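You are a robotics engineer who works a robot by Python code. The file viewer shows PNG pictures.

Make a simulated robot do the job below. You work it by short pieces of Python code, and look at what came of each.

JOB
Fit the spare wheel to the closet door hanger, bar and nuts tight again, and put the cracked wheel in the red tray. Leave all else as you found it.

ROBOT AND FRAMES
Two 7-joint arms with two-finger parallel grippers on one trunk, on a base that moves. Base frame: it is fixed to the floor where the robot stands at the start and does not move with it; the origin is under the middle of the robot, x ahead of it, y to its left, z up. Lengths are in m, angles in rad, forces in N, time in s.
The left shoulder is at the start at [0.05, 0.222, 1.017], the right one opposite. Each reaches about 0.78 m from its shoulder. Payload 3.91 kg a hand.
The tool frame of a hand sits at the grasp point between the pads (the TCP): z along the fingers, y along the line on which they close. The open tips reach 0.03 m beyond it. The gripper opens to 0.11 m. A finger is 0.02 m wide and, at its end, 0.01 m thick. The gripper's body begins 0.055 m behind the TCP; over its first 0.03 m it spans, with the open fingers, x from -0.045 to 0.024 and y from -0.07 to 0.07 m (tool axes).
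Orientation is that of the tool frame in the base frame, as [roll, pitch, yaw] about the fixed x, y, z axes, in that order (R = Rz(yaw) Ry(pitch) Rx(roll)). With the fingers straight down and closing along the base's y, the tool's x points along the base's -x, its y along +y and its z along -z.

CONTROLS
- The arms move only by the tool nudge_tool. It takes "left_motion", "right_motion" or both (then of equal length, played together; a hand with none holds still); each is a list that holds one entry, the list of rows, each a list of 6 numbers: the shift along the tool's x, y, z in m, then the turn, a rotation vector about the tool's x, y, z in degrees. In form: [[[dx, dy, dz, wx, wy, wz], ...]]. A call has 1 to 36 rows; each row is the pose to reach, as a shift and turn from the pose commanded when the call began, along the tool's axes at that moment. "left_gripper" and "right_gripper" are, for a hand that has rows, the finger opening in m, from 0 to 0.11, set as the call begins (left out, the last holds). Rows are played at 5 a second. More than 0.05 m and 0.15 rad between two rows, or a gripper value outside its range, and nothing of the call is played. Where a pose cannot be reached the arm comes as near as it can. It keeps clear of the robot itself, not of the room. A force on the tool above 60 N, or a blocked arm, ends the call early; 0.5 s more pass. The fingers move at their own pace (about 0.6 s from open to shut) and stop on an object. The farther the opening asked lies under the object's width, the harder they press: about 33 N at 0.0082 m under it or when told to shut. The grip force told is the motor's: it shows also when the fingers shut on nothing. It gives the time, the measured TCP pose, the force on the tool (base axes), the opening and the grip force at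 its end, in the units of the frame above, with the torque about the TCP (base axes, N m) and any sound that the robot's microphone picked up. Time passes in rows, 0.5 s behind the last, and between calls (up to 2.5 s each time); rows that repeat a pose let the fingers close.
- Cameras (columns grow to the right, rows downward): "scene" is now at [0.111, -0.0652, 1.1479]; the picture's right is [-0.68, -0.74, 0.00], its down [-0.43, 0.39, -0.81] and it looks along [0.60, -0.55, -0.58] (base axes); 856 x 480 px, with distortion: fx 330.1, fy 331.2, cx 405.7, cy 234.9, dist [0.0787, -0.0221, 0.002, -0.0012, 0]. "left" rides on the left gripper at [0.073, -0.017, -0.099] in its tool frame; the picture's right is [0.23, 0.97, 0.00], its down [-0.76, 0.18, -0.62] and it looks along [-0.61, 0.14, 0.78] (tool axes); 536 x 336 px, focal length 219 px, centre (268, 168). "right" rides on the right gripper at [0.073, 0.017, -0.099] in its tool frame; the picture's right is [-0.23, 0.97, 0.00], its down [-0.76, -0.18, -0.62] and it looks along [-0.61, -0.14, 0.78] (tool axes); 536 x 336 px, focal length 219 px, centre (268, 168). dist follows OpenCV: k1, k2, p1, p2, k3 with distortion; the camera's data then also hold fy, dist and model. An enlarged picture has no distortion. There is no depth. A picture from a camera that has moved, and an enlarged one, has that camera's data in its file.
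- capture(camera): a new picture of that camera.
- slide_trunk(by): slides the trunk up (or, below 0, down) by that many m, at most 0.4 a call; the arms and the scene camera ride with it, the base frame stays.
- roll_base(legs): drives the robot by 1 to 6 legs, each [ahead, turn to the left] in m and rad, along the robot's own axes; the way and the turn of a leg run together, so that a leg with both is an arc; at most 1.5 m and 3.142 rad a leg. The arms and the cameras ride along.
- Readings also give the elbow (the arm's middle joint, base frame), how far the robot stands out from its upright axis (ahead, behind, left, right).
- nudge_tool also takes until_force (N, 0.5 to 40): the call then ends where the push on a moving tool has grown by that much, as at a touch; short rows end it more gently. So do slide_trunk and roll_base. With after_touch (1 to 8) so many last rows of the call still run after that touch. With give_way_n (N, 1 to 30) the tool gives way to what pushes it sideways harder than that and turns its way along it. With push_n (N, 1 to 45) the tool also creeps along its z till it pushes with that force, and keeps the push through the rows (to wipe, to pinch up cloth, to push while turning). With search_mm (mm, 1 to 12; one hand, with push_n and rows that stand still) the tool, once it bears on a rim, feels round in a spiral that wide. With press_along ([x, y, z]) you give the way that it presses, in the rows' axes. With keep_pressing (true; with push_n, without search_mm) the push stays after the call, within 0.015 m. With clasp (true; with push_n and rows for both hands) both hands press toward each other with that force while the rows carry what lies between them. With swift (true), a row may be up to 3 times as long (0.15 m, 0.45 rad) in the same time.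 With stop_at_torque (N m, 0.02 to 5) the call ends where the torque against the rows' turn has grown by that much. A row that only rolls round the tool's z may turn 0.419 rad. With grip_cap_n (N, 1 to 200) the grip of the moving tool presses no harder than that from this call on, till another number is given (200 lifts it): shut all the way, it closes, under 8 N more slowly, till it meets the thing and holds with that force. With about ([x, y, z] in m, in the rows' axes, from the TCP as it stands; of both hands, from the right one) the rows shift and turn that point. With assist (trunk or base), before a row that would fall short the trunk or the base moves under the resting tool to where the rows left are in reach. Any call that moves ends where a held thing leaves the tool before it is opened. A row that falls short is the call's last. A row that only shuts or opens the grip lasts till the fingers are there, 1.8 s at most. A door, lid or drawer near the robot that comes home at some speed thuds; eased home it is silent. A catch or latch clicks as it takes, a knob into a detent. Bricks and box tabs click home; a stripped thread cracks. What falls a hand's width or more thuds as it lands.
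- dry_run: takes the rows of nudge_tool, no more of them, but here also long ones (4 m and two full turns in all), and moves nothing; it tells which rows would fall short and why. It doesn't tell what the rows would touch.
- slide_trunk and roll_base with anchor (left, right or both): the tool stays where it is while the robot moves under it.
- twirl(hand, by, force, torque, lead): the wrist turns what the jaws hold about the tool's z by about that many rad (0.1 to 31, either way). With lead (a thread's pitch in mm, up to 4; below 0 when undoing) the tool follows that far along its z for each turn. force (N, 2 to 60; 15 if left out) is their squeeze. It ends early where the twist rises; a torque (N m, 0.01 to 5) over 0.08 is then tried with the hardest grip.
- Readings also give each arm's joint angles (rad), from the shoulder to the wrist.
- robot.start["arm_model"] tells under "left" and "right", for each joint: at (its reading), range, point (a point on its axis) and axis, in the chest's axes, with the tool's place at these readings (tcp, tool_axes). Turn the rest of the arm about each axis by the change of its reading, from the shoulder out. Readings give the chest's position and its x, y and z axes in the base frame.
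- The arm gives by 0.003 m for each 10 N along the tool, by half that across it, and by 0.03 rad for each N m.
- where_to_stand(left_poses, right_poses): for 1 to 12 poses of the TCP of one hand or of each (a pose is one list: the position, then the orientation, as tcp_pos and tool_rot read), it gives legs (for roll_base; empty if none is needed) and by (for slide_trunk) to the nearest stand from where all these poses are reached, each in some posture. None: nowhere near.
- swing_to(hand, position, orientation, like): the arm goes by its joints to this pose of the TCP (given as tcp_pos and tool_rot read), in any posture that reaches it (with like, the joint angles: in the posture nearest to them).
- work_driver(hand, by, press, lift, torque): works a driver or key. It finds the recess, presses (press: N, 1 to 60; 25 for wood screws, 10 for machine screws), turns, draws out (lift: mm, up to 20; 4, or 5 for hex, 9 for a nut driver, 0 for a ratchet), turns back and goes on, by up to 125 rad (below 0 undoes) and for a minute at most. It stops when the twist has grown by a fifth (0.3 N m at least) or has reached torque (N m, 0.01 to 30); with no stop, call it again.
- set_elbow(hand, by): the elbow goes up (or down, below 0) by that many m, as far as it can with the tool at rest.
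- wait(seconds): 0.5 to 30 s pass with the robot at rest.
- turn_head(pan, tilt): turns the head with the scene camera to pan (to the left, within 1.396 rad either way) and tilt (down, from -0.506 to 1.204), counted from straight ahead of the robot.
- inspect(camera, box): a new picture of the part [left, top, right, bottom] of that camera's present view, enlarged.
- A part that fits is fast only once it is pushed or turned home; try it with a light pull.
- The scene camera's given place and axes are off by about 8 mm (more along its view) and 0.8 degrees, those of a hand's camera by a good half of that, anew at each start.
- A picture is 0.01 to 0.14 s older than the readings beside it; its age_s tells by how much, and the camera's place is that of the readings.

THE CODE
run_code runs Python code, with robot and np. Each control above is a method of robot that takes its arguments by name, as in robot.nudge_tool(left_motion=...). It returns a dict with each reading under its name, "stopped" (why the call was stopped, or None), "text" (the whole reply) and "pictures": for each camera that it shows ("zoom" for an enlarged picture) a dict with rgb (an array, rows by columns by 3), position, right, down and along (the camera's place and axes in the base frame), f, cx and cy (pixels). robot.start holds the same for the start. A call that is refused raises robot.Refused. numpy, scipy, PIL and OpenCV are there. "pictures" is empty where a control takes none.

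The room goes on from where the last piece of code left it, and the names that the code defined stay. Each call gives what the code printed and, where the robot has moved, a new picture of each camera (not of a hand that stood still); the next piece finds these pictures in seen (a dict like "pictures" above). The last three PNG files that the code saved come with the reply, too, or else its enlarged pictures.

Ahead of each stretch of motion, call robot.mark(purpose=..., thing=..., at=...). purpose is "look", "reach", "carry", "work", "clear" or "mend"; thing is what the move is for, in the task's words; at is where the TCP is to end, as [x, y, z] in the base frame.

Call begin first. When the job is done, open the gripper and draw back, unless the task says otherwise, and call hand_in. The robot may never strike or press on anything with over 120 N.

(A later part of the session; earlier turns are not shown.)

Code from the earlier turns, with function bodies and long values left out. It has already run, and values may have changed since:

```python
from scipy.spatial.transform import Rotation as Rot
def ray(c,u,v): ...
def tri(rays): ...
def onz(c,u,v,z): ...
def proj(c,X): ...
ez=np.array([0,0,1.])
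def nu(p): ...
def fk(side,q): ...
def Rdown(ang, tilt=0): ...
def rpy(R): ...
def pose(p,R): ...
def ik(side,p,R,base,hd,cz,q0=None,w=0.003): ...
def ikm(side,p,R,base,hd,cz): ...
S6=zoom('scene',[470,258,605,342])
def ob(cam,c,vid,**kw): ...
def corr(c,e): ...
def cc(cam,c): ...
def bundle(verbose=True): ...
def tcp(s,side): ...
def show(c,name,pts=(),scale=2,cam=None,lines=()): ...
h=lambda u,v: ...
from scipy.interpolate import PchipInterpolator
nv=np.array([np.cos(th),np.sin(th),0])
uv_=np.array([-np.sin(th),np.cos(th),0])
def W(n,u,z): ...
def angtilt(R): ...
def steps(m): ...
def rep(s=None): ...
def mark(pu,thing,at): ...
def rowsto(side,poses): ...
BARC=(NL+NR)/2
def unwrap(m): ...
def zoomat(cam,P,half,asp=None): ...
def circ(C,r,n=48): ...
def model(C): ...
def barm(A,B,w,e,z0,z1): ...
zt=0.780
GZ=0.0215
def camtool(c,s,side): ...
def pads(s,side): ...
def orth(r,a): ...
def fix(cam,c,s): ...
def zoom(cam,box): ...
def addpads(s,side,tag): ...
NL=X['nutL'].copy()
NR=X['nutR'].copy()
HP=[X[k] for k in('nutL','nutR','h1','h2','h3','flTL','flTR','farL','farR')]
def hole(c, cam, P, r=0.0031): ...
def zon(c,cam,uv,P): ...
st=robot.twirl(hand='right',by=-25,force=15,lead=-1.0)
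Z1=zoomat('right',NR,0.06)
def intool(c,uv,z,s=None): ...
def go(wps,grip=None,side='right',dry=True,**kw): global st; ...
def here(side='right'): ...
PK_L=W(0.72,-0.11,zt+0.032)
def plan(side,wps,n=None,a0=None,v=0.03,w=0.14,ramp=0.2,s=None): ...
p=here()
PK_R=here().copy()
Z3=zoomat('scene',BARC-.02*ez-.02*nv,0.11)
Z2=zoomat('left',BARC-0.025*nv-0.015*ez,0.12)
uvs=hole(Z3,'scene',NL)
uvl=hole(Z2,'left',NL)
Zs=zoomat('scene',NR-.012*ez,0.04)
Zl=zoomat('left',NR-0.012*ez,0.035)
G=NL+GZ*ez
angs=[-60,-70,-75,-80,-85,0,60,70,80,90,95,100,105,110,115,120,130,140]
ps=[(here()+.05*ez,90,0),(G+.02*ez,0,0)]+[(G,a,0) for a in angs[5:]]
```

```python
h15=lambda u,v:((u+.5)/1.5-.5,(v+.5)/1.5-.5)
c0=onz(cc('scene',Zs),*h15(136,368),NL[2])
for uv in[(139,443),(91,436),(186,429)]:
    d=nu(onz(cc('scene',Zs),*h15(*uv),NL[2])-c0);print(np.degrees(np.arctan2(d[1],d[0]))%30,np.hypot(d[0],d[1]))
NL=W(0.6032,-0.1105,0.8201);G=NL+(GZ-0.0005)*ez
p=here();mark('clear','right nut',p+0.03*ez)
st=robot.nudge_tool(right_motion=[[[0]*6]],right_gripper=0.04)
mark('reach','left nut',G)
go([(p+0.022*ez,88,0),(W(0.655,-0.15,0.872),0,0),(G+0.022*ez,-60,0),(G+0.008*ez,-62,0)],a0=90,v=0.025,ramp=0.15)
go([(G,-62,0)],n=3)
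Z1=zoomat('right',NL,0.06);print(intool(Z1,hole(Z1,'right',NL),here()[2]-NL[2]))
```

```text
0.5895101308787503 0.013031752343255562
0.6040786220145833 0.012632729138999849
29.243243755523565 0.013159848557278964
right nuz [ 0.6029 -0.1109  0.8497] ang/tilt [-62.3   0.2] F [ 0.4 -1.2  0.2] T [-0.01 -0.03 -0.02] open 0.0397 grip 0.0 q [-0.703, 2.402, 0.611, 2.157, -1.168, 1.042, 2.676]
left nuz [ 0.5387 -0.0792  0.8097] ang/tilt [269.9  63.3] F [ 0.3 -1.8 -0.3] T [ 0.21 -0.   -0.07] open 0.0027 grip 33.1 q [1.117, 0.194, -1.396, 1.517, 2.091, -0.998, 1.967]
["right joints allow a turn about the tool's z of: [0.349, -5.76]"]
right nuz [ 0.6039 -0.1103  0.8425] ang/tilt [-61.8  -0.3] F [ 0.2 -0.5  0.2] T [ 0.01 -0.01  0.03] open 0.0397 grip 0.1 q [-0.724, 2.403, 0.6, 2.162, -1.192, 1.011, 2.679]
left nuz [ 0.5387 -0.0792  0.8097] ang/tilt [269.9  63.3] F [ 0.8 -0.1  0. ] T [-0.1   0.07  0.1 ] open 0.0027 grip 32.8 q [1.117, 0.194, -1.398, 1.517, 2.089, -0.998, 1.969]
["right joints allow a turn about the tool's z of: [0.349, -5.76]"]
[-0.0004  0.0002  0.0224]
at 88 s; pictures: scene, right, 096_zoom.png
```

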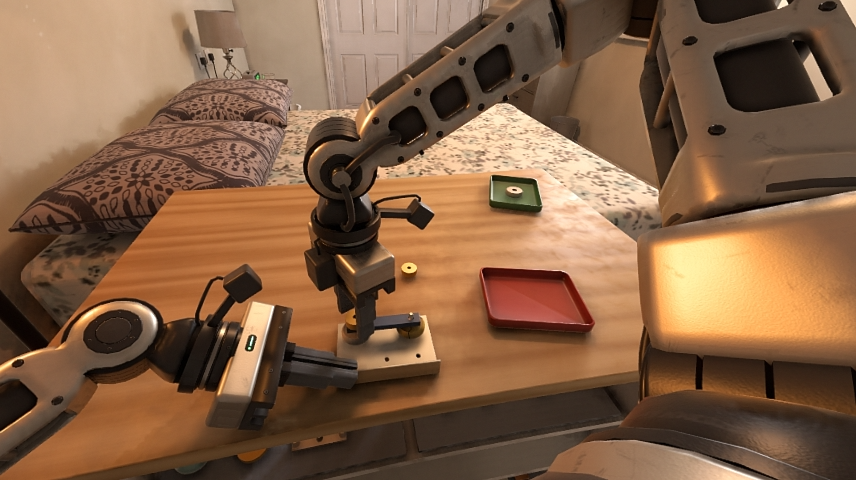

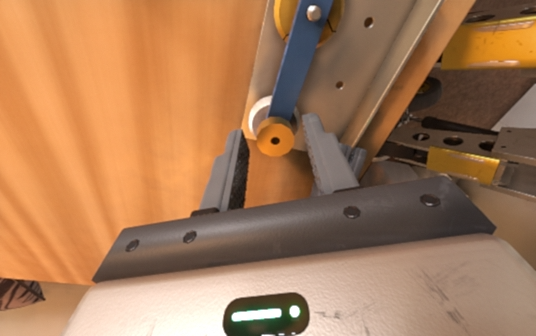

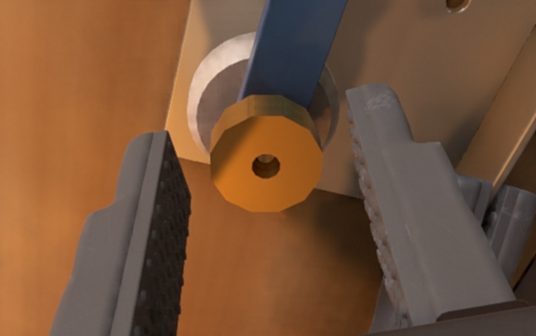

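```python
mark('work','left nut',G+0.001*ez)
st=robot.twirl(hand='right',by=-2.6,force=15,torque=0.6,lead=-1.0);rep();print(st['time_s']);rolledL=st['fingers rolled']
Z1=zoomat('right',NL,0.06);print(intool(Z1,hole(Z1,'right',NL),here()[2]-NL[2]-.0004))
Zc=zoomat('scene',W(0.58,-0.04,0.92),0.1)
```

```text
right nuz [ 0.6028 -0.1101  0.8427] ang/tilt [87.4  0.6] F [ 0.6 -0.3  1.1] T [ 0.01 -0.04  0.03] open 0.0389 grip 0.0 q [-0.857, 2.286, 0.787, 2.159, -1.286, 1.159, 0.126]
left nuz [ 0.5387 -0.0792  0.8097] ang/tilt [269.9  63.3] F [ 0.7 -0.5  0.4] T [ 0.21 -0.04 -0.07] open 0.0027 grip 32.7 q [1.115, 0.194, -1.396, 1.517, 2.091, -0.998, 1.967]
['left_mean force: [0.27, -0.31, 0.43]', 'right_mean force: [0.41, 0.01, -2.05]', 'fingers rolled: -2.601', 'strokes: 2']
93.6
[ 0.0003 -0.      0.0222]
at 94 s; pictures: scene, right, 100_zoom.png, 102_zoom.png
```

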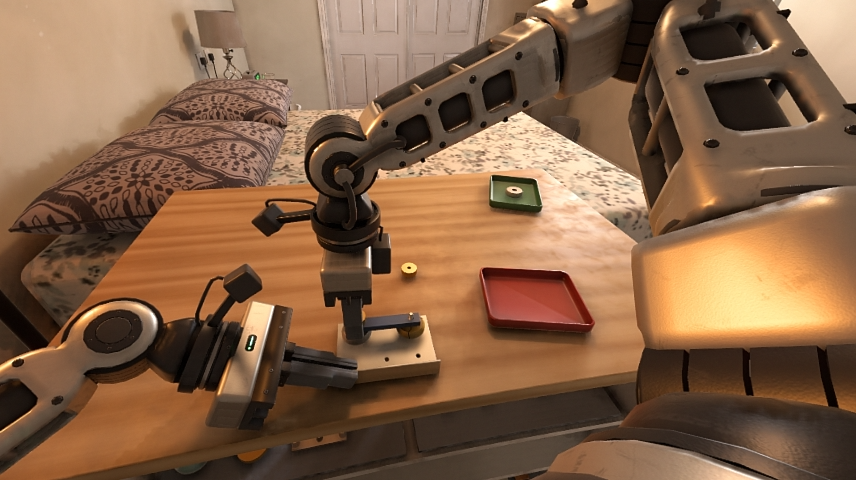

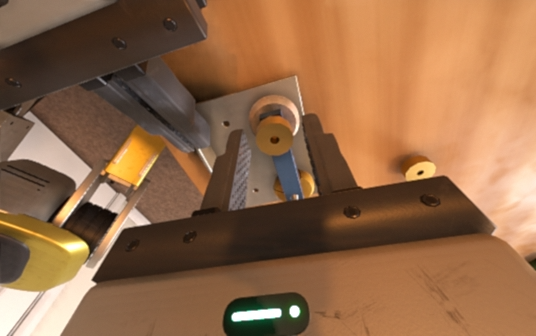

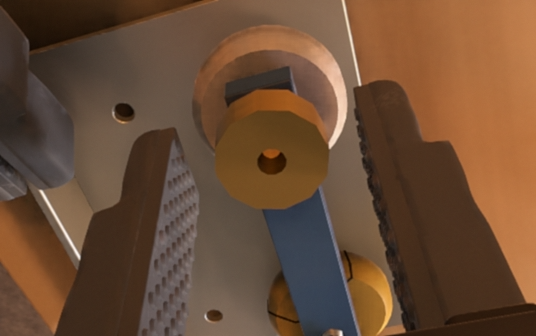

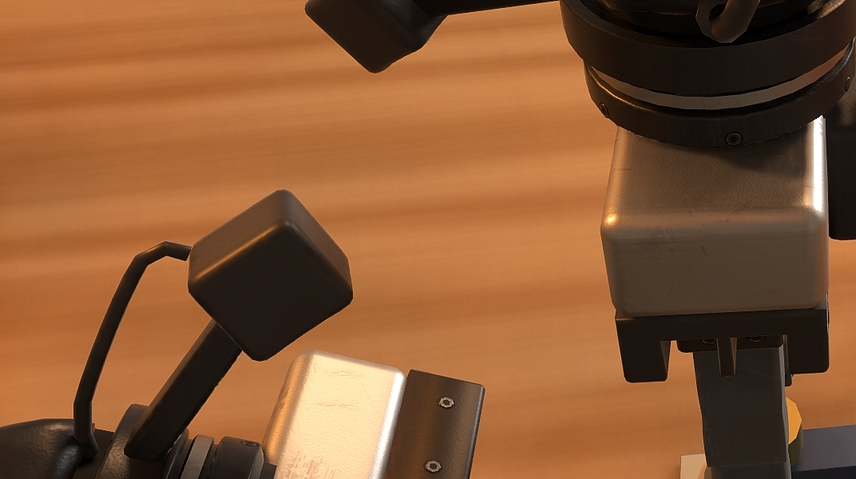

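```python
def rollrows(deg,shift=(0,0,0),per=22.):
    n=int(np.ceil(abs(deg)/per))+1;w=np.ones(n);w[0]=w[-1]=.5;f=np.cumsum(w)/w.sum()
    rows=[[float(shift[0]),float(shift[1]),float(shift[2]),0,0,float(deg*x)] for x in f]
    if np.any(shift): rows=[[float(shift[0]),float(shift[1]),float(shift[2]),0,0,float(np.sign(deg)*3)]]+rows
    return [rows]
def back(to,P,tol=0.0012):
    global st
    p,R=tcp(st,'right');a=angtilt(R)[0];a=(a+100)%360-100;e=R.T@(P-p);e=np.where(np.abs(e)>tol,0.8*e,0)
    st=robot.nudge_tool(right_motion=rollrows(a-to,e))
def short():
    p,R=tcp(st,'right');print(st['time_s'],nu(p),np.round(angtilt(R),1),nu(np.array(st['right_ft_force'])).round(1),st['right_opening'],st['right_joint angles'][6],st['stopped'])
mark('work','left nut',G+0.007*ez)
for i in range(12):
    back(-58,G+(-rolledL/6.283*0.001)*ez);short()
    if st['stopped']: break
    st=robot.twirl(hand='right',by=-2.62,force=15,lead=-1.0);rolledL+=st['fingers rolled'];print(round(rolledL,2),end=' ');short()
    if st['stopped'] or not 70<angtilt(tcp(st,'right')[1])[0]<105: break
rep()
Z1=zoomat('right',NL,0.06);Z2=zoomat('left',NL,0.05);Z3=zoomat('scene',BARC-.01*ez,0.1)
```

```text
95.8 [ 0.603  -0.1101  0.8423] [-57.7  -0.5] [ 0.6 -0.9 -0.6] 0.0389 2.615 None
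-5.22 101.7 [ 0.6031 -0.1111  0.8457] [92.2  0.4] [-0.1 -0.1 -0.3] 0.0392 0.04 None
103.9 [ 0.605  -0.112   0.8419] [-58.   -0.3] [0.6 0.  0.5] 0.0392 2.604 None
-7.84 109.6 [ 0.6039 -0.11    0.8436] [92.3  0.4] [0.7 0.1 0.7] 0.0401 0.033 None
111.8 [ 0.6033 -0.11    0.8419] [-58.   -0.6] [ 0.4 -0.   0.3] 0.0401 2.601 None
-10.46 117.9 [ 0.6036 -0.1107  0.8446] [92.3  0.6] [-0.1 -0.7 -0.3] 0.0393 0.037 None
120.2 [ 0.6031 -0.1107  0.8431] [-58.2  -0.6] [-0.5  0.2  0.7] 0.0393 2.613 None
-13.07 126.1 [ 0.6039 -0.1112  0.8447] [92.1  0.5] [-0.4  0.4  0.9] 0.0391 0.037 None
128.3 [ 0.604  -0.1108  0.843 ] [-58.1  -0.5] [ 0.3 -0.4 -0.1] 0.0391 2.606 None
-15.69 133.8 [ 0.6044 -0.1103  0.8449] [92.3  0.6] [ 0.3 -1.   0.3] 0.0393 0.035 None
136.0 [ 0.6031 -0.1102  0.8435] [-58.   -0.6] [-0.8  0.1 -0.2] 0.0393 2.618 None
-18.31 142.0 [ 0.6045 -0.111   0.8455] [92.4  0.7] [-0.2 -0.1  0.1] 0.0389 0.031 None
144.2 [ 0.6033 -0.1104  0.8436] [-58.2  -0.6] [-0.3  1.1  1.1] 0.0389 2.616 None
-20.93 150.1 [ 0.6047 -0.111   0.8453] [92.1  0.6] [ 0.6 -0.1 -0.5] 0.039 0.035 None
152.3 [ 0.602  -0.1118  0.8462] [-58.1  -1. ] [ 0.4  0.4 -0.3] 0.039 2.604 None
-23.54 158.0 [ 0.6043 -0.1114  0.8485] [92.3  0.8] [-0.1 -0.5 -0.1] 0.0399 0.031 None
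160.2 [ 0.6048 -0.1105  0.8448] [-57.9  -0.9] [ 0.9 -1.1 -1.2] 0.0399 2.58 None
-26.16 166.7 [ 0.6039 -0.1111  0.8493] [92.4  0.6] [-0.1  0.7 -0.4] 0.0248 0.012 it has come off its thread and is still held
STOPPED: it has come off its thread and is still held
right nuz [ 0.6039 -0.1111  0.8493] ang/tilt [92.4  0.6] F [-0.1  0.7 -0.4] T [-0.03  0.02  0.  ] open 0.0248 grip 12.0 q [-0.836, 2.283, 0.787, 2.15, -1.25, 1.173, 0.012]
left nuz [ 0.5386 -0.0793  0.8097] ang/tilt [269.9  63.3] F [ 0.5  0.3 -0.9] T [0.   0.04 0.02] open 0.0027 grip 33.0 q [1.119, 0.194, -1.396, 1.517, 2.091, -0.998, 1.97]
['fingers rolled: -2.618', 'strokes: 2']
at 167 s; pictures: scene, right, 123_zoom.png, 125_zoom.png, 127_zoom.png
```

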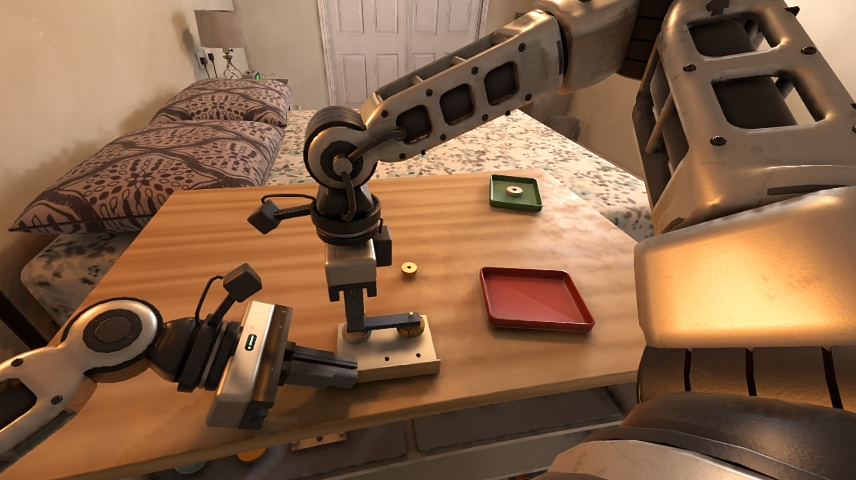

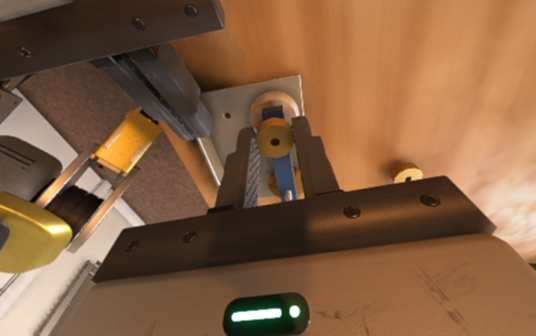

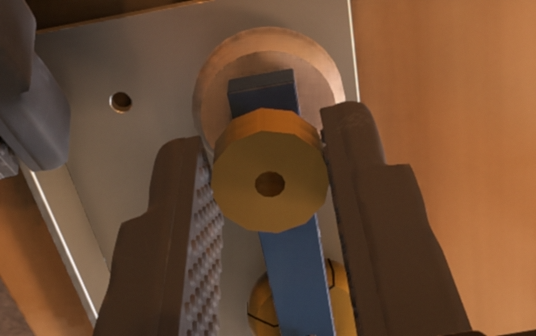

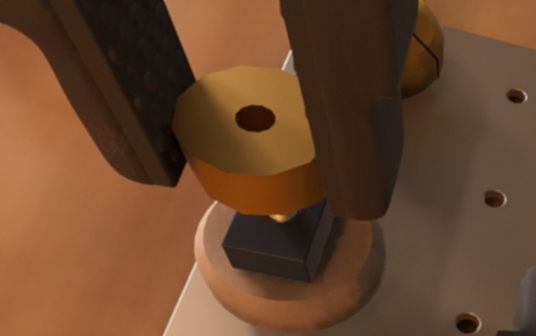

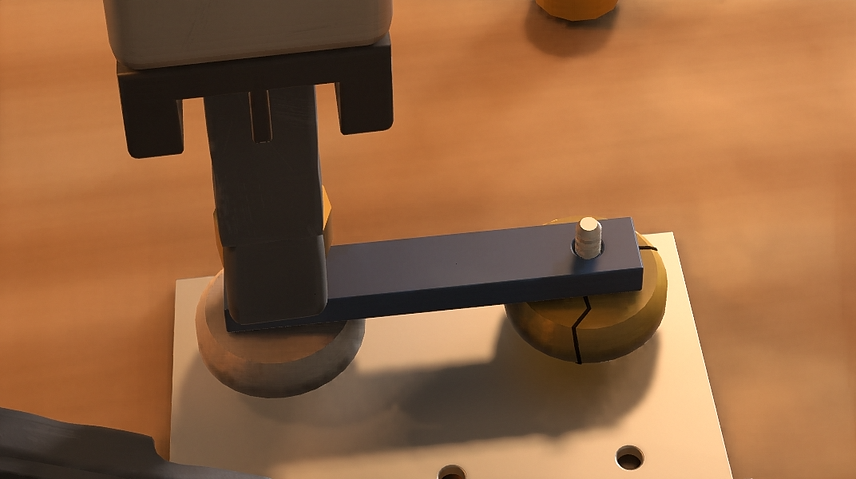

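```python
Pn,_=tri([ray(cc('right',Z1),269.5,184),ray(cc('left',Z2),255,118)]);p,R=tcp(st,'right');print('nut top in tool',R.T@(Pn-p),_)
mark('carry','left nut',PK_L)
go([(p+0.016*ez,92,0),(W(0.70,-0.11,0.852),90,0),(PK_L+0.006*ez,90,0)],v=0.018)
go([(PK_L-0.004*ez,90,0)],n=5,until_force=2.5)
PK_L=here().copy()
Z3=zoomat('scene',BARC-.015*ez,0.065);Z2=zoomat('left',BARC-0.015*ez+.005*uv_,0.085)
SL=W(0.6032,-0.1107,0.8148);SR=W(0.6028,-0.1828,0.8148)
bm=barm(SL,SR,.008,.012,-.0083,-.0143)
show(Z3,'a.png',[SL,SR],1.5,cam='scene',lines=bm);show(Z2,'b.png',[SL,SR],2,cam='left',lines=bm)
```

```text
nut top in tool [-0.0016 -0.0003  0.0222] [0.00025919126717331844, 0.0002591912671733988]
right nuz [ 0.7195 -0.1105  0.8179] ang/tilt [90.   0.1] F [-0.4  0.  -0.4] T [-0.01  0.04 -0.02] open 0.0245 grip 31.9 q [-1.023, 2.325, 0.77, 1.717, -1.23, 1.164, -0.305]
left nuz [ 0.5387 -0.0792  0.8097] ang/tilt [269.9  63.3] F [-0.4 -1.4  0.1] T [ 0.19  0.02 -0.03] open 0.0027 grip 32.5 q [1.117, 0.194, -1.396, 1.517, 2.091, -0.998, 1.969]
["right joints allow a turn about the tool's z of: [3.491, -2.618]"]
STOPPED: stopped in row 5 (right hand): the force on the tool changed by as much as was asked; the commanded pose now lies on the row's line, as far along as the tool got
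right nuz [ 0.7212 -0.1104  0.8126] ang/tilt [90.1 -0.1] F [-0.1  0.2  0.6] T [ 0.01 -0.02  0.03] open 0.0245 grip 31.6 q [-1.028, 2.33, 0.763, 1.724, -1.244, 1.148, -0.293]
left nuz [ 0.5386 -0.0792  0.8097] ang/tilt [269.9  63.3] F [-0.1  0.7 -0.5] T [ 0.22  0.05 -0.01] open 0.0027 grip 33.1 q [1.117, 0.194, -1.396, 1.517, 2.091, -0.998, 1.969]
["right joints allow a turn about the tool's z of: [3.316, -2.618]", "stopped in row 5 (right hand): the force on the tool changed by as much as was asked; the commanded pose now lies on the row's line, as far along as the tool got"]
at 171 s; pictures: scene, right, a.png, b.png
```

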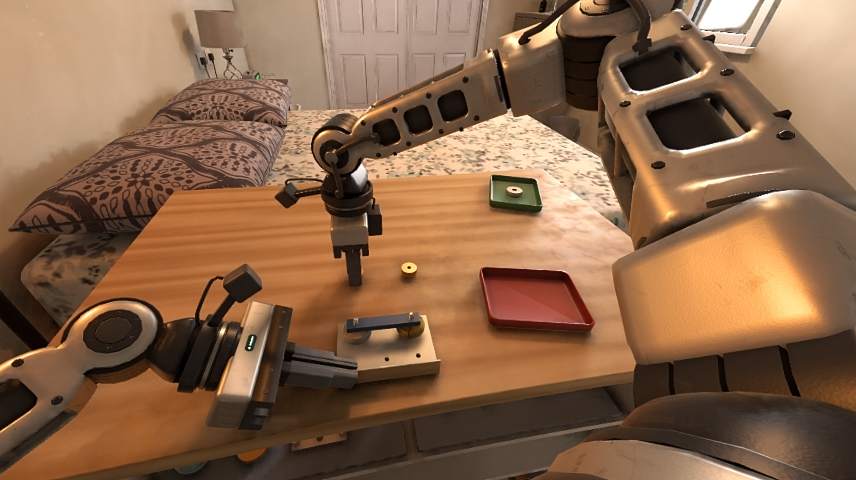

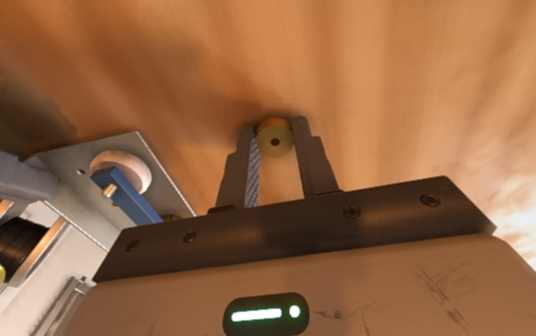

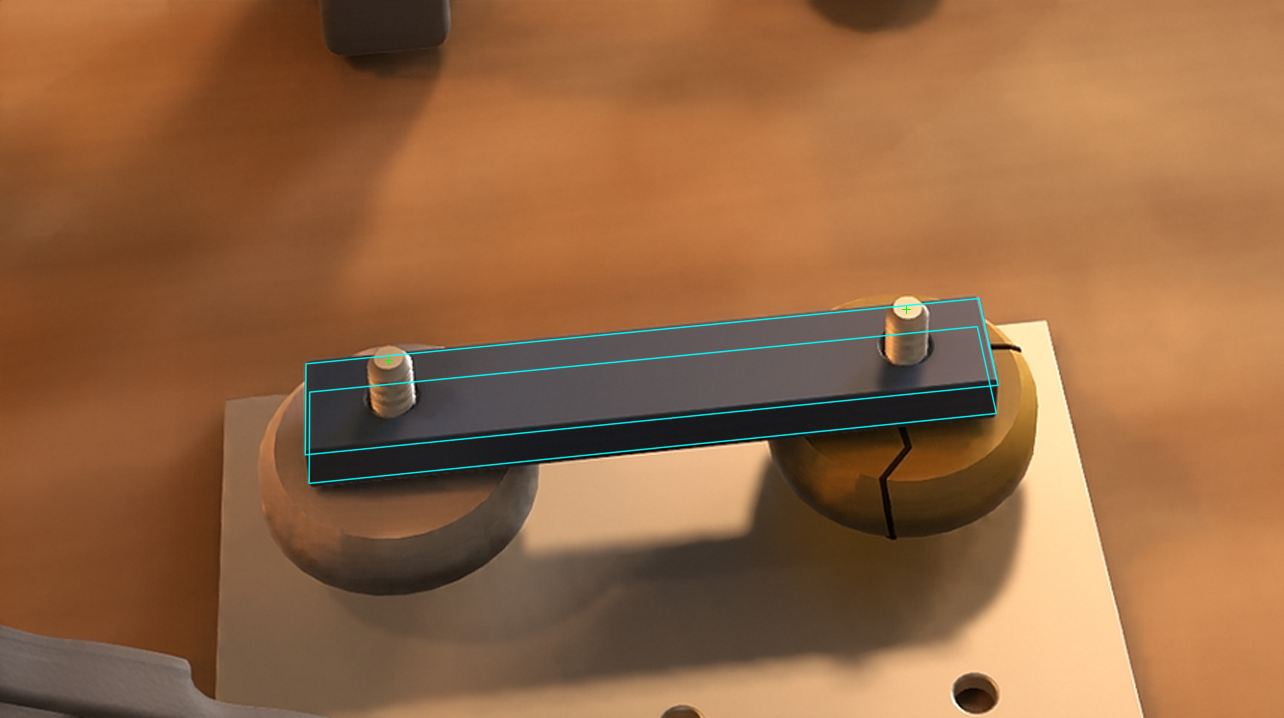

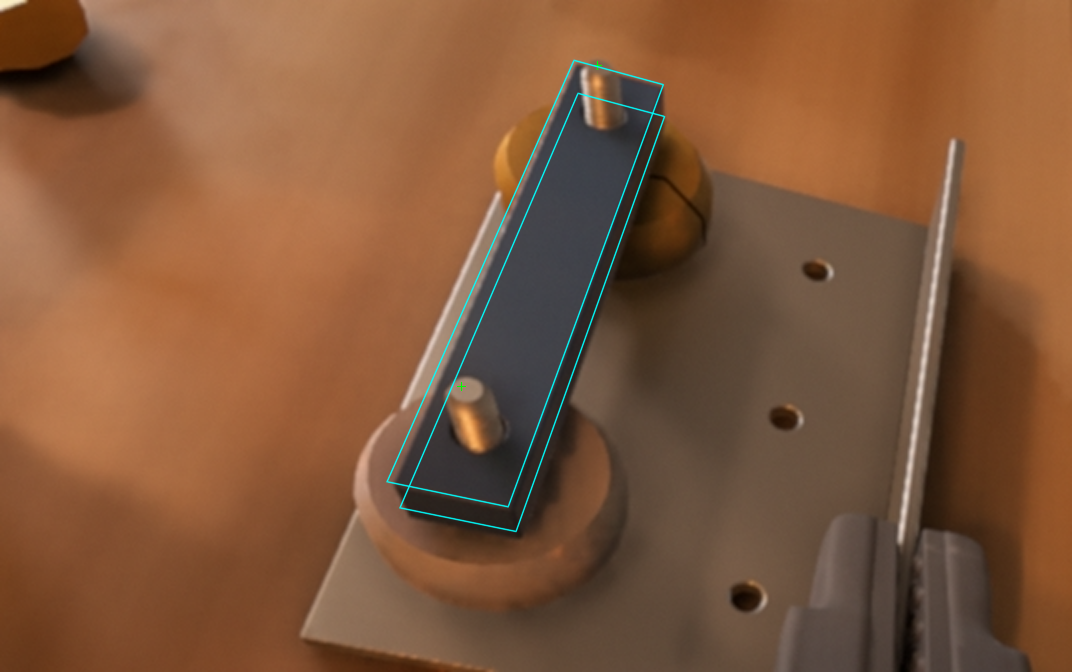

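```python
GB=W(0.6029,-0.1467,0.8314)
p=here();mark('clear','left nut',p+0.03*ez)
st=robot.nudge_tool(right_motion=[[[0]*6]],right_gripper=0.036)
mark('reach','bar',GB)
go([(p+0.022*ez,90,0),(W(0.66,-0.13,0.858),90,0),(GB+0.018*ez,89.7,0),(GB,89.7,0)],v=0.018,ramp=0.3)
Z1=zoomat('right',GB-0.025*ez,0.09);Z3=zoomat('scene',W(0.72,-0.155,0.787),0.075);Z2=zoomat('left',W(0.72,-0.155,0.787),0.075)
PN={}
for k,P in(('L',PK_L),('R',PK_R)):
    P=np.r_[P[:2],0.792];Q,e=tri([ray(cc('scene',Z3),*hole(Z3,'scene',P)),ray(cc('left',Z2),*hole(Z2,'left',P))]);print(k,nu(Q),e,nu(P));PN[k]=Q
show(Z1,'a.png',[SL,SR],2,cam='right',lines=bm);show(Z3,'b.png',PN.values(),1,cam='scene');show(Z2,'c.png',PN.values(),2,cam='left')
```

```text
right nuz [ 0.6008 -0.1453  0.8317] ang/tilt [90.  -0.1] F [ 0.7 -0.1  0.3] T [ 0.    0.02 -0.03] open 0.0353 grip 0.3 q [-0.791, 2.182, 0.684, 2.244, -1.356, 1.162, 0.065]
left nuz [ 0.5387 -0.0792  0.8097] ang/tilt [269.8  63.3] F [ 0.4 -0.5 -0.3] T [ 0.14 -0.03 -0.06] open 0.0027 grip 33.3 q [1.119, 0.194, -1.396, 1.518, 2.091, -0.998, 1.97]
["right joints allow a turn about the tool's z of: [3.142, -2.967]"]
numpy/_core/fromnumeric.py:3860: RuntimeWarning: Mean of empty slice.
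  return _methods._mean(a, axis=axis, dtype=dtype,
numpy/_core/_methods.py:144: RuntimeWarning: invalid value encountered in scalar divide
  ret = ret.dtype.type(ret / rcount)
Traceback (most recent call last):
  File "code31", line 10, in <module>
    P=np.r_[P[:2],0.792];Q,e=tri([ray(cc('scene',Z3),*hole(Z3,'scene',P)),ray(cc('left',Z2),*hole(Z2,'left',P))]);print(k,nu(Q),e,nu(P));PN[k]=Q
                                                                                             ~~~~^^^^^^^^^^^^^
  File "code22", line 7, in hole
    cs,_=cv2.findContours(b,cv2.RETR_EXTERNAL,cv2.CHAIN_APPROX_NONE);k=cv2.convexHull(max(cs,key=cv2.contourArea));M=cv2.moments(k)
                                                                                      ~~~^^^^^^^^^^^^^^^^^^^^^^^^
ValueError: max() iterable argument is empty
at 174 s; pictures: scene, right, 142_zoom.png, 144_zoom.png, 146_zoom.png
```

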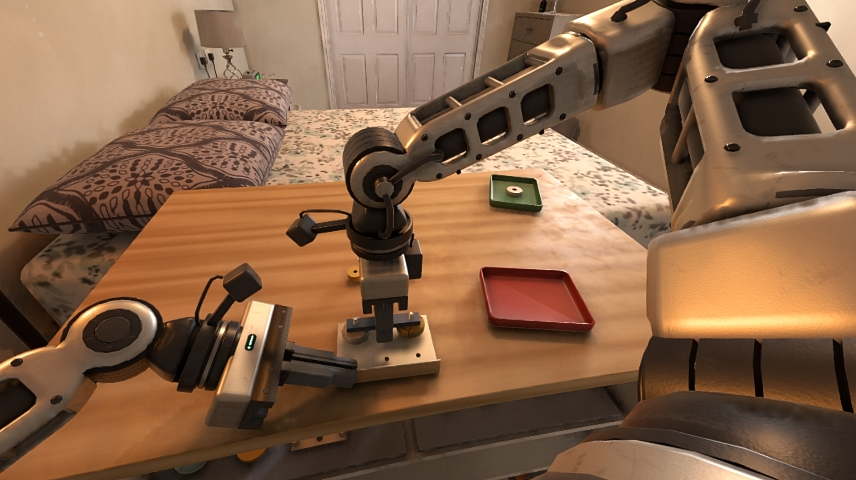

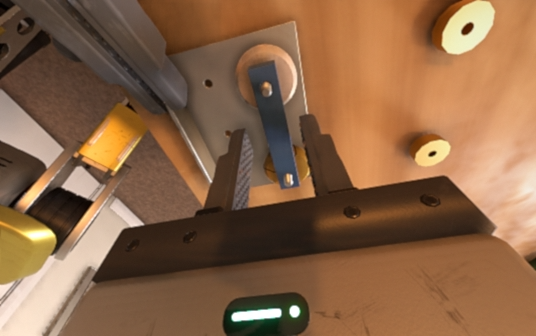

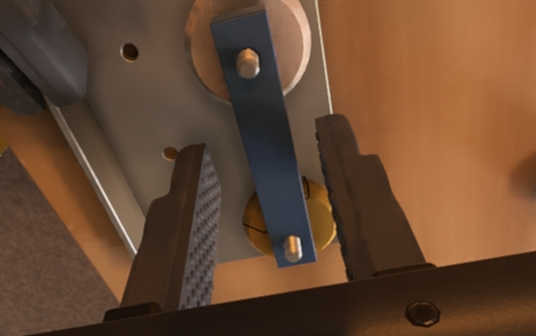

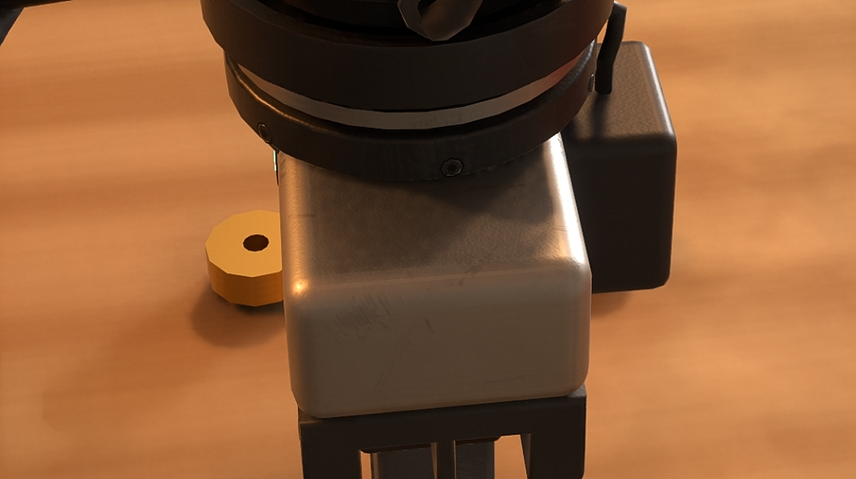

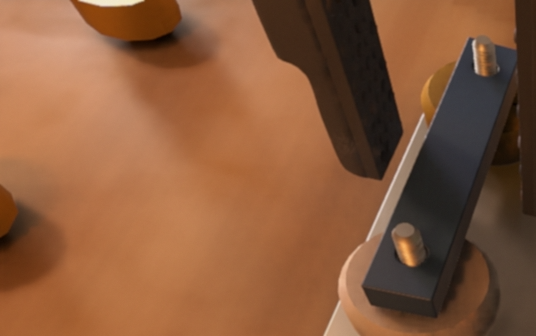

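```python
zz=here()[2]-0.8148
print('studs in tool',intool(Z1,(248.5,70),zz),intool(Z1,(293.5,256),zz))
ZnL=zoomat('right',np.r_[PK_L[:2],.79],0.03);ZnR=zoomat('right',np.r_[PK_R[:2],.79],0.03)
P=np.r_[PK_L[:2],0.792];Q,e=tri([ray(cc('scene',Z3),256,242.5),ray(cc('right',ZnL),*hole(ZnL,'right',P))]);print(nu(Q),e,nu(PK_L));PN['L']=Q
P=np.r_[PK_R[:2],0.792];PN['R']=onz(cc('right',ZnR),*hole(ZnR,'right',P),Q[2]);print(nu(PN['R']),nu(PK_R))
```

```text
studs in tool [0.0346 0.0028 0.0169] [-0.0361  0.0024  0.0169]
[ 0.7191 -0.1106  0.7933] [0.00015228516942834272, 0.00015228516942835478] [ 0.7212 -0.1104  0.8126]
[ 0.7186 -0.1975  0.7933] [ 0.7196 -0.1977  0.8136]
at 174 s; pictures: 149_zoom.png, 151_zoom.png
```

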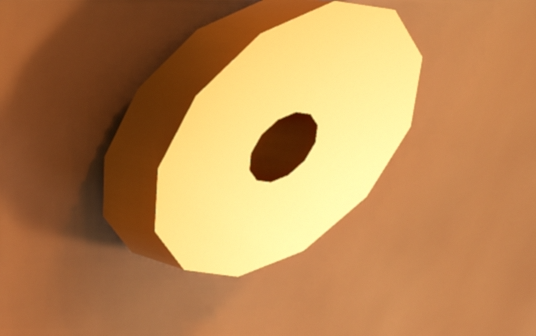

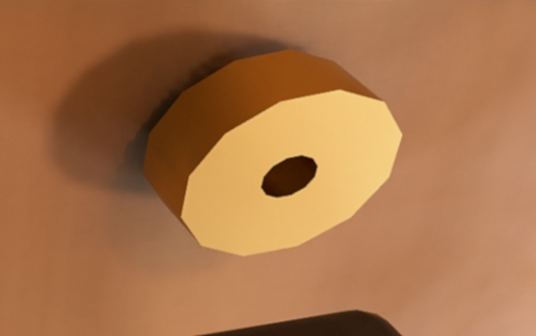

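```python
st=robot.nudge_tool(right_motion=[[[-0.0008,0.0022,0,0,0,0]]*3],right_gripper=0.0);rep()
assert 0.012<st['right_opening']<0.018
GBm=tcp(st,'right');BAR0=zoomat('right',GB-0.025*ez,0.09);STB0=st
PK_B=W(0.668,-0.147,here()[2]-0.0205)
p=here();mark('carry','bar',PK_B)
go([(p+0.012*ez,90,0),(p+0.024*ez,90,0),(W(0.655,-0.147,0.848),90,0),(PK_B+0.005*ez,90,0)],v=0.011)
go([(PK_B-0.004*ez,90,0)],n=5,until_force=2.5)
PK_B=here().copy()
Z1=zoomat('right',PK_B-0.025*ez,0.09);Z3=zoomat('scene',BARC-.015*ez,0.065);Z2=zoomat('left',BARC-0.015*ez+.02*nv,0.1)
```

```text
right nuz [ 0.6035 -0.1461  0.8325] ang/tilt [89.4 -0.1] F [-0.6  0.9 -0.1] T [ 0.02 -0.01 -0.02] open 0.0148 grip 32.8 q [-0.789, 2.176, 0.681, 2.239, -1.356, 1.164, 0.063]
left nuz [ 0.5387 -0.0792  0.8097] ang/tilt [269.8  63.3] F [-0.4  0.8  0. ] T [0.13 0.07 0.01] open 0.0027 grip 33.0 q [1.119, 0.194, -1.396, 1.517, 2.091, -0.998, 1.97]
['left_mean force: [0.24, -0.47, 0.12]', 'right_mean force: [0.33, 0.92, -0.05]', "right joints allow a turn about the tool's z of: [3.142, -2.967]"]
right nuz [ 0.6685 -0.1472  0.8161] ang/tilt [90.1 -0. ] F [ 1.1 -0.6 -0.7] T [-0.02  0.01 -0.01] open 0.0148 grip 33.2 q [-0.885, 2.185, 0.675, 2.0, -1.328, 1.152, -0.168]
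left nuz [ 0.5387 -0.0792  0.8097] ang/tilt [270.   63.3] F [ 0.2 -1.   0.2] T [-0.11 -0.01 -0.04] open 0.0027 grip 32.6 q [1.119, 0.194, -1.396, 1.517, 2.091, -0.998, 1.97]
["right joints allow a turn about the tool's z of: [3.316, -2.793]"]
STOPPED: stopped in row 4 (right hand): the force on the tool changed by as much as was asked; the commanded pose now lies on the row's line, as far along as the tool got
right nuz [ 0.6678 -0.147   0.8119] ang/tilt [90. -0.] F [0.1 0.2 0.4] T [-0.05  0.01  0.  ] open 0.0148 grip 33.3 q [-0.895, 2.187, 0.67, 1.998, -1.335, 1.141, -0.164]
left nuz [ 0.5386 -0.0792  0.8098] ang/tilt [269.9  63.3] F [-0.4  0.3  0.3] T [-0.14  0.06  0.05] open 0.0027 grip 33.0 q [1.119, 0.194, -1.396, 1.517, 2.089, -0.998, 1.97]
["right joints allow a turn about the tool's z of: [3.316, -2.793]", "stopped in row 4 (right hand): the force on the tool changed by as much as was asked; the commanded pose now lies on the row's line, as far along as the tool got"]
at 179 s; pictures: scene, right, 160_zoom.png, 162_zoom.png, 164_zoom.png
```

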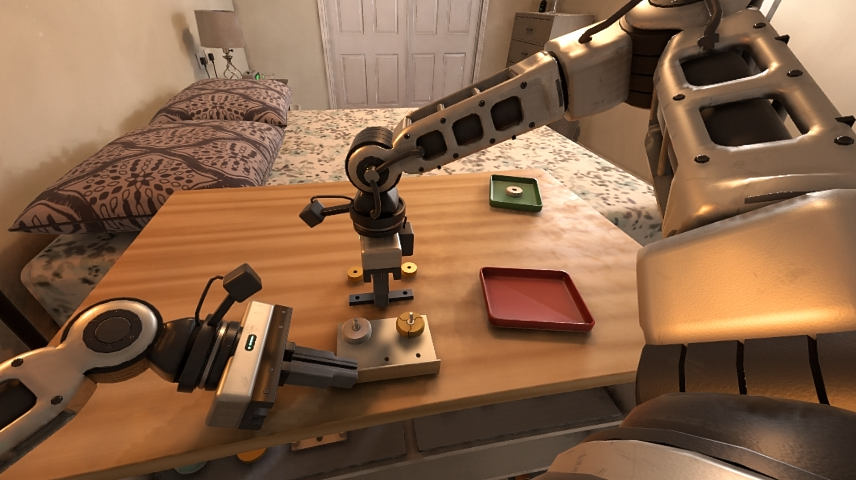

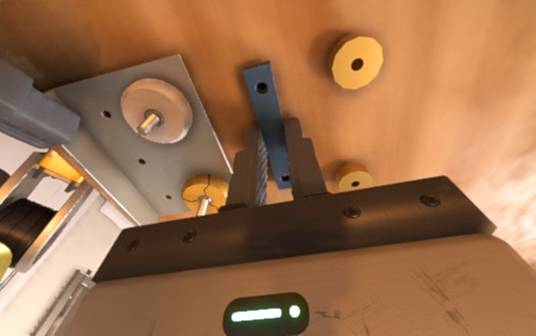

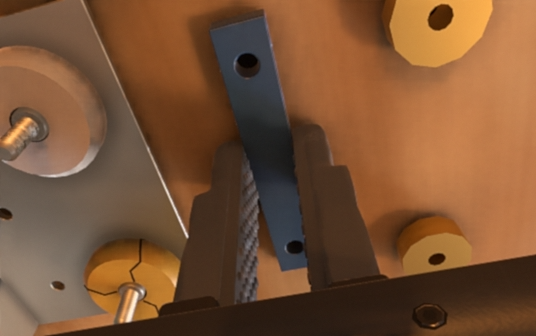

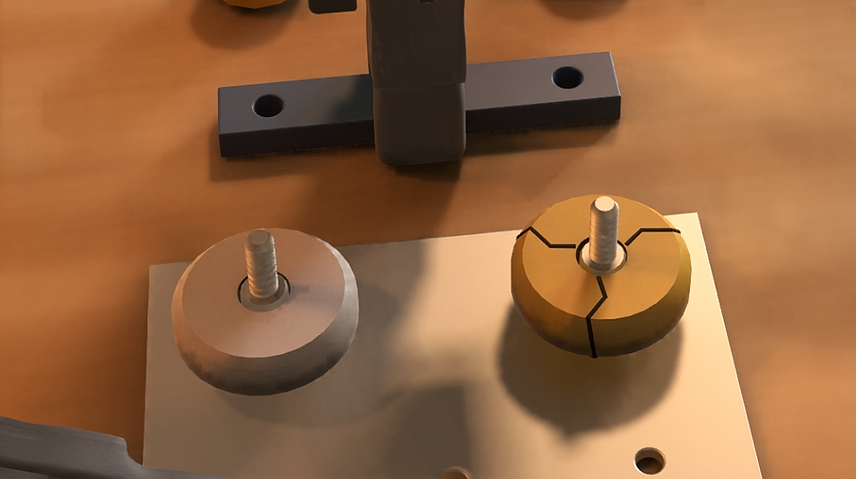

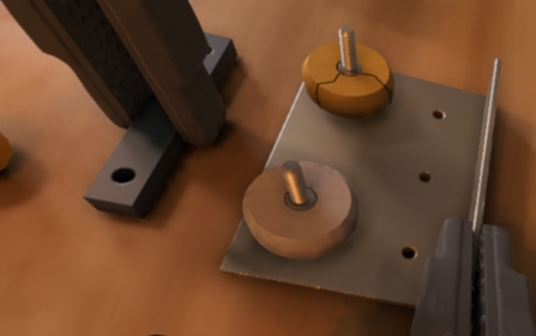

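```python
BAR1=Z1;STB1=st;WH0=Z3;WH0L=Z2
cs=cc('scene',S6);cor=[onz(cs,*uv,zt+0.018) for uv in[(105,55),(596,75),(752,373),(166,347)]];print([nu(c) for c in cor]);RED=np.mean(cor,0);print(nu(RED))
print('stud',[nu(onz(cc('scene',Z3),*uv,.8148)) for uv in[(259,237),(604.5,204)]],'wheel top',zon(Z3,'scene',(602,255),SR),zon(Z3,'scene',(264.5,292),SL))
GW=np.r_[SR[:2],0.8187]
p=here();mark('clear','bar',p+0.03*ez)
st=robot.nudge_tool(right_motion=[[[0]*6]],right_gripper=0.03)
mark('reach','cracked wheel',GW)
go([(p+0.024*ez,90,0)],n=3)
go([(W(0.645,-0.163,0.860),55,0),(GW+0.04*ez,6,0),(GW+0.016*ez,0,0)],grip=0.054,a0=90,v=0.02,ramp=0.25)
Z1=zoomat('right',SR-0.015*ez,0.07);Z3=zoomat('scene',BARC-.015*ez,0.075)
```

```text
[array([ 0.7009, -0.312 ,  0.798 ]), array([ 0.6748, -0.448 ,  0.798 ]), array([ 0.5699, -0.428 ,  0.798 ]), array([ 0.5958, -0.2921,  0.798 ])]
[ 0.6354 -0.37    0.798 ]
stud [array([ 0.6035, -0.1108,  0.8148]), array([ 0.6029, -0.183 ,  0.8148])] wheel top [ 0.6028 -0.1828  0.7989] [ 0.6032 -0.1107  0.7978]
right nuz [ 0.6687 -0.1476  0.8349] ang/tilt [90.1  0. ] F [ 0.6  0.8 -0.8] T [0.01 0.   0.01] open 0.0297 grip 0.0 q [-0.834, 2.178, 0.684, 1.998, -1.29, 1.197, -0.185]
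left nuz [ 0.5387 -0.0792  0.8098] ang/tilt [269.9  63.4] F [-0.   0.5  0.1] T [-0.09  0.14  0.06] open 0.0027 grip 32.4 q [1.119, 0.194, -1.396, 1.518, 2.089, -0.998, 1.97]
["right joints allow a turn about the tool's z of: [3.316, -2.793]"]
right nuz [ 0.6023 -0.1824  0.8355] ang/tilt [ 0.1 -0.1] F [ 0.1  0.2 -0.4] T [ 0.03 -0.01 -0.01] open 0.0539 grip 0.0 q [-0.578, 2.093, 0.464, 2.302, -1.347, 1.157, 1.534]
left nuz [ 0.5387 -0.0792  0.8097] ang/tilt [269.9  63.4] F [ 0.1  1.2 -0.1] T [0.09 0.04 0.  ] open 0.0027 grip 32.8 q [1.119, 0.194, -1.396, 1.518, 2.091, -0.998, 1.972]
["right joints allow a turn about the tool's z of: [1.571, -4.538]"]
at 185 s; pictures: scene, right, 172_zoom.png, 174_zoom.png
```

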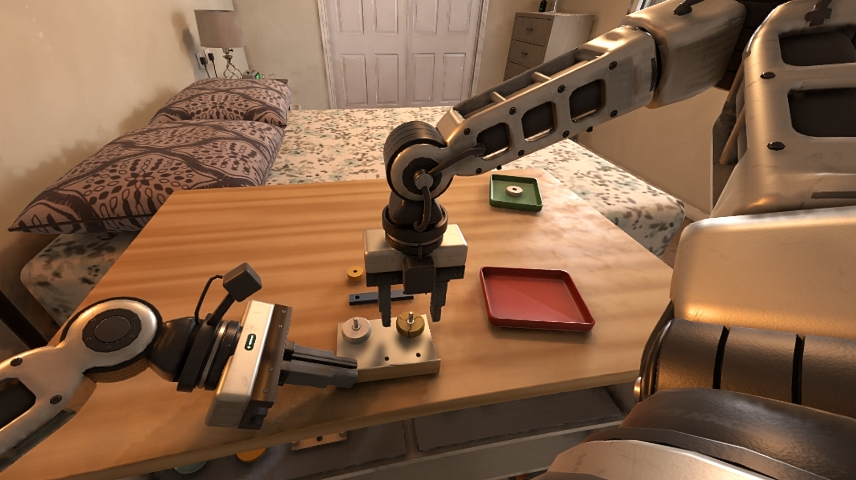

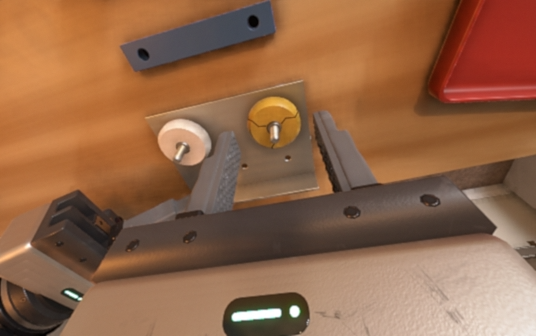

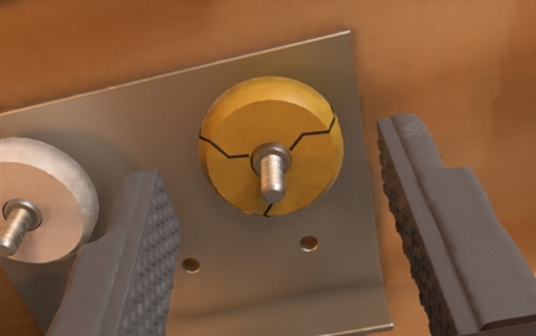

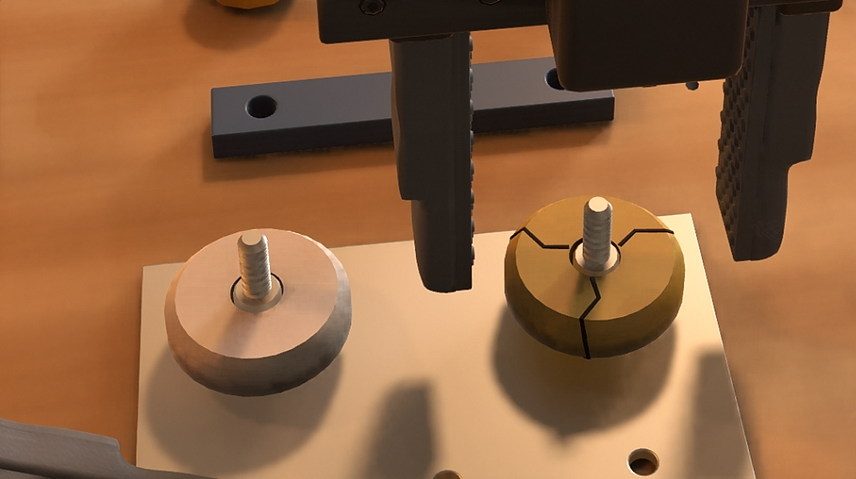

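```python
GW=np.r_[SR[:2],0.8175]
go([(GW,0,0)],n=4)
st=robot.nudge_tool(right_motion=[[[0]*6]],right_gripper=0.0);rep()
assert 0.033<st['right_opening']<0.043
GWm=tcp(st,'right');WC0=zoomat('right',SR-0.015*ez,0.05)
PK_W=np.r_[RED[:2],here()[2]-0.003]
p=here();mark('carry','cracked wheel',PK_W)
go([(p+0.018*ez,0,0),(p+0.036*ez,0,0),(W(0.612,-0.235,0.870),-3,0),(PK_W+0.035*ez+0.02*uv_,-9,0),(PK_W+0.007*ez,-10,0)],v=0.016,ramp=0.25)
if not st['stopped']: go([(PK_W-0.005*ez,-10,0)],n=6,until_force=2.5)
Z1=zoomat('right',PK_W-0.025*ez,0.09);Z3=zoomat('scene',SR-.018*ez,0.04);Z2=zoomat('left',SR-0.018*ez,0.04)
```

```text
right nuz [ 0.6046 -0.1826  0.8175] ang/tilt [ 0.1 -0.1] F [-0.4  0.2 -0.6] T [0.01 0.01 0.04] open 0.0539 grip 0.2 q [-0.63, 2.105, 0.445, 2.3, -1.398, 1.105, 1.553]
left nuz [ 0.5387 -0.0792  0.8097] ang/tilt [269.9  63.3] F [ 0.4 -0.6  0.1] T [ 0.14 -0.07  0.01] open 0.0027 grip 33.3 q [1.119, 0.194, -1.396, 1.518, 2.091, -0.998, 1.972]
["right joints allow a turn about the tool's z of: [1.571, -4.538]"]
right nuz [ 0.6045 -0.1826  0.8177] ang/tilt [ 0.1 -0. ] F [-0.5 -0.4 -0.5] T [-0.02 -0.02  0.01] open 0.0379 grip 33.0 q [-0.628, 2.105, 0.443, 2.302, -1.401, 1.105, 1.555]
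left nuz [ 0.5387 -0.0792  0.8097] ang/tilt [270.   63.3] F [ 1.5 -0.5 -1.2] T [ 0.16 -0.01 -0.01] open 0.0027 grip 32.6 q [1.119, 0.194, -1.396, 1.518, 2.091, -0.998, 1.97]
['left_mean force: [0.03, -0.03, 0.29]', 'right_mean force: [0.1, 0.17, 0.12]', "right joints allow a turn about the tool's z of: [1.571, -4.538]"]
right nuz [ 0.6335 -0.3692  0.8228] ang/tilt [-10.3   0.1] F [-1.5  1.   0.2] T [ 0.01  0.01 -0.03] open 0.0379 grip 32.7 q [-0.812, 1.11, 1.019, 2.229, -1.735, 1.88, 1.03]
left nuz [ 0.5386 -0.0791  0.8097] ang/tilt [270.   63.3] F [-1.   1.4 -0.5] T [0.23 0.02 0.03] open 0.0027 grip 33.2 q [1.119, 0.194, -1.396, 1.517, 2.091, -0.998, 1.969]
["right joints allow a turn about the tool's z of: [1.92, -4.014]"]
STOPPED: stopped in row 6 (right hand): the force on the tool changed by as much as was asked; the commanded pose now lies on the row's line, as far along as the tool got
right nuz [ 0.6343 -0.37    0.8152] ang/tilt [-9.9  0.1] F [ 0.3  0.  -0.6] T [-0.05 -0.02  0.01] open 0.0379 grip 33.0 q [-0.815, 1.096, 1.0, 2.224, -1.756, 1.857, 1.009]
left nuz [ 0.5386 -0.0791  0.8098] ang/tilt [270.   63.3] F [0.5 0.2 0.3] T [-0.1   0.08  0.04] open 0.0027 grip 33.4 q [1.119, 0.194, -1.396, 1.518, 2.091, -0.998, 1.97]
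["right joints allow a turn about the tool's z of: [1.92, -4.014]", "stopped in row 6 (right hand): the force on the tool changed by as much as was asked; the commanded pose now lies on the row's line, as far along as the tool got"]
at 193 s; pictures: scene, right, 186_zoom.png, 188_zoom.png, 190_zoom.png
```

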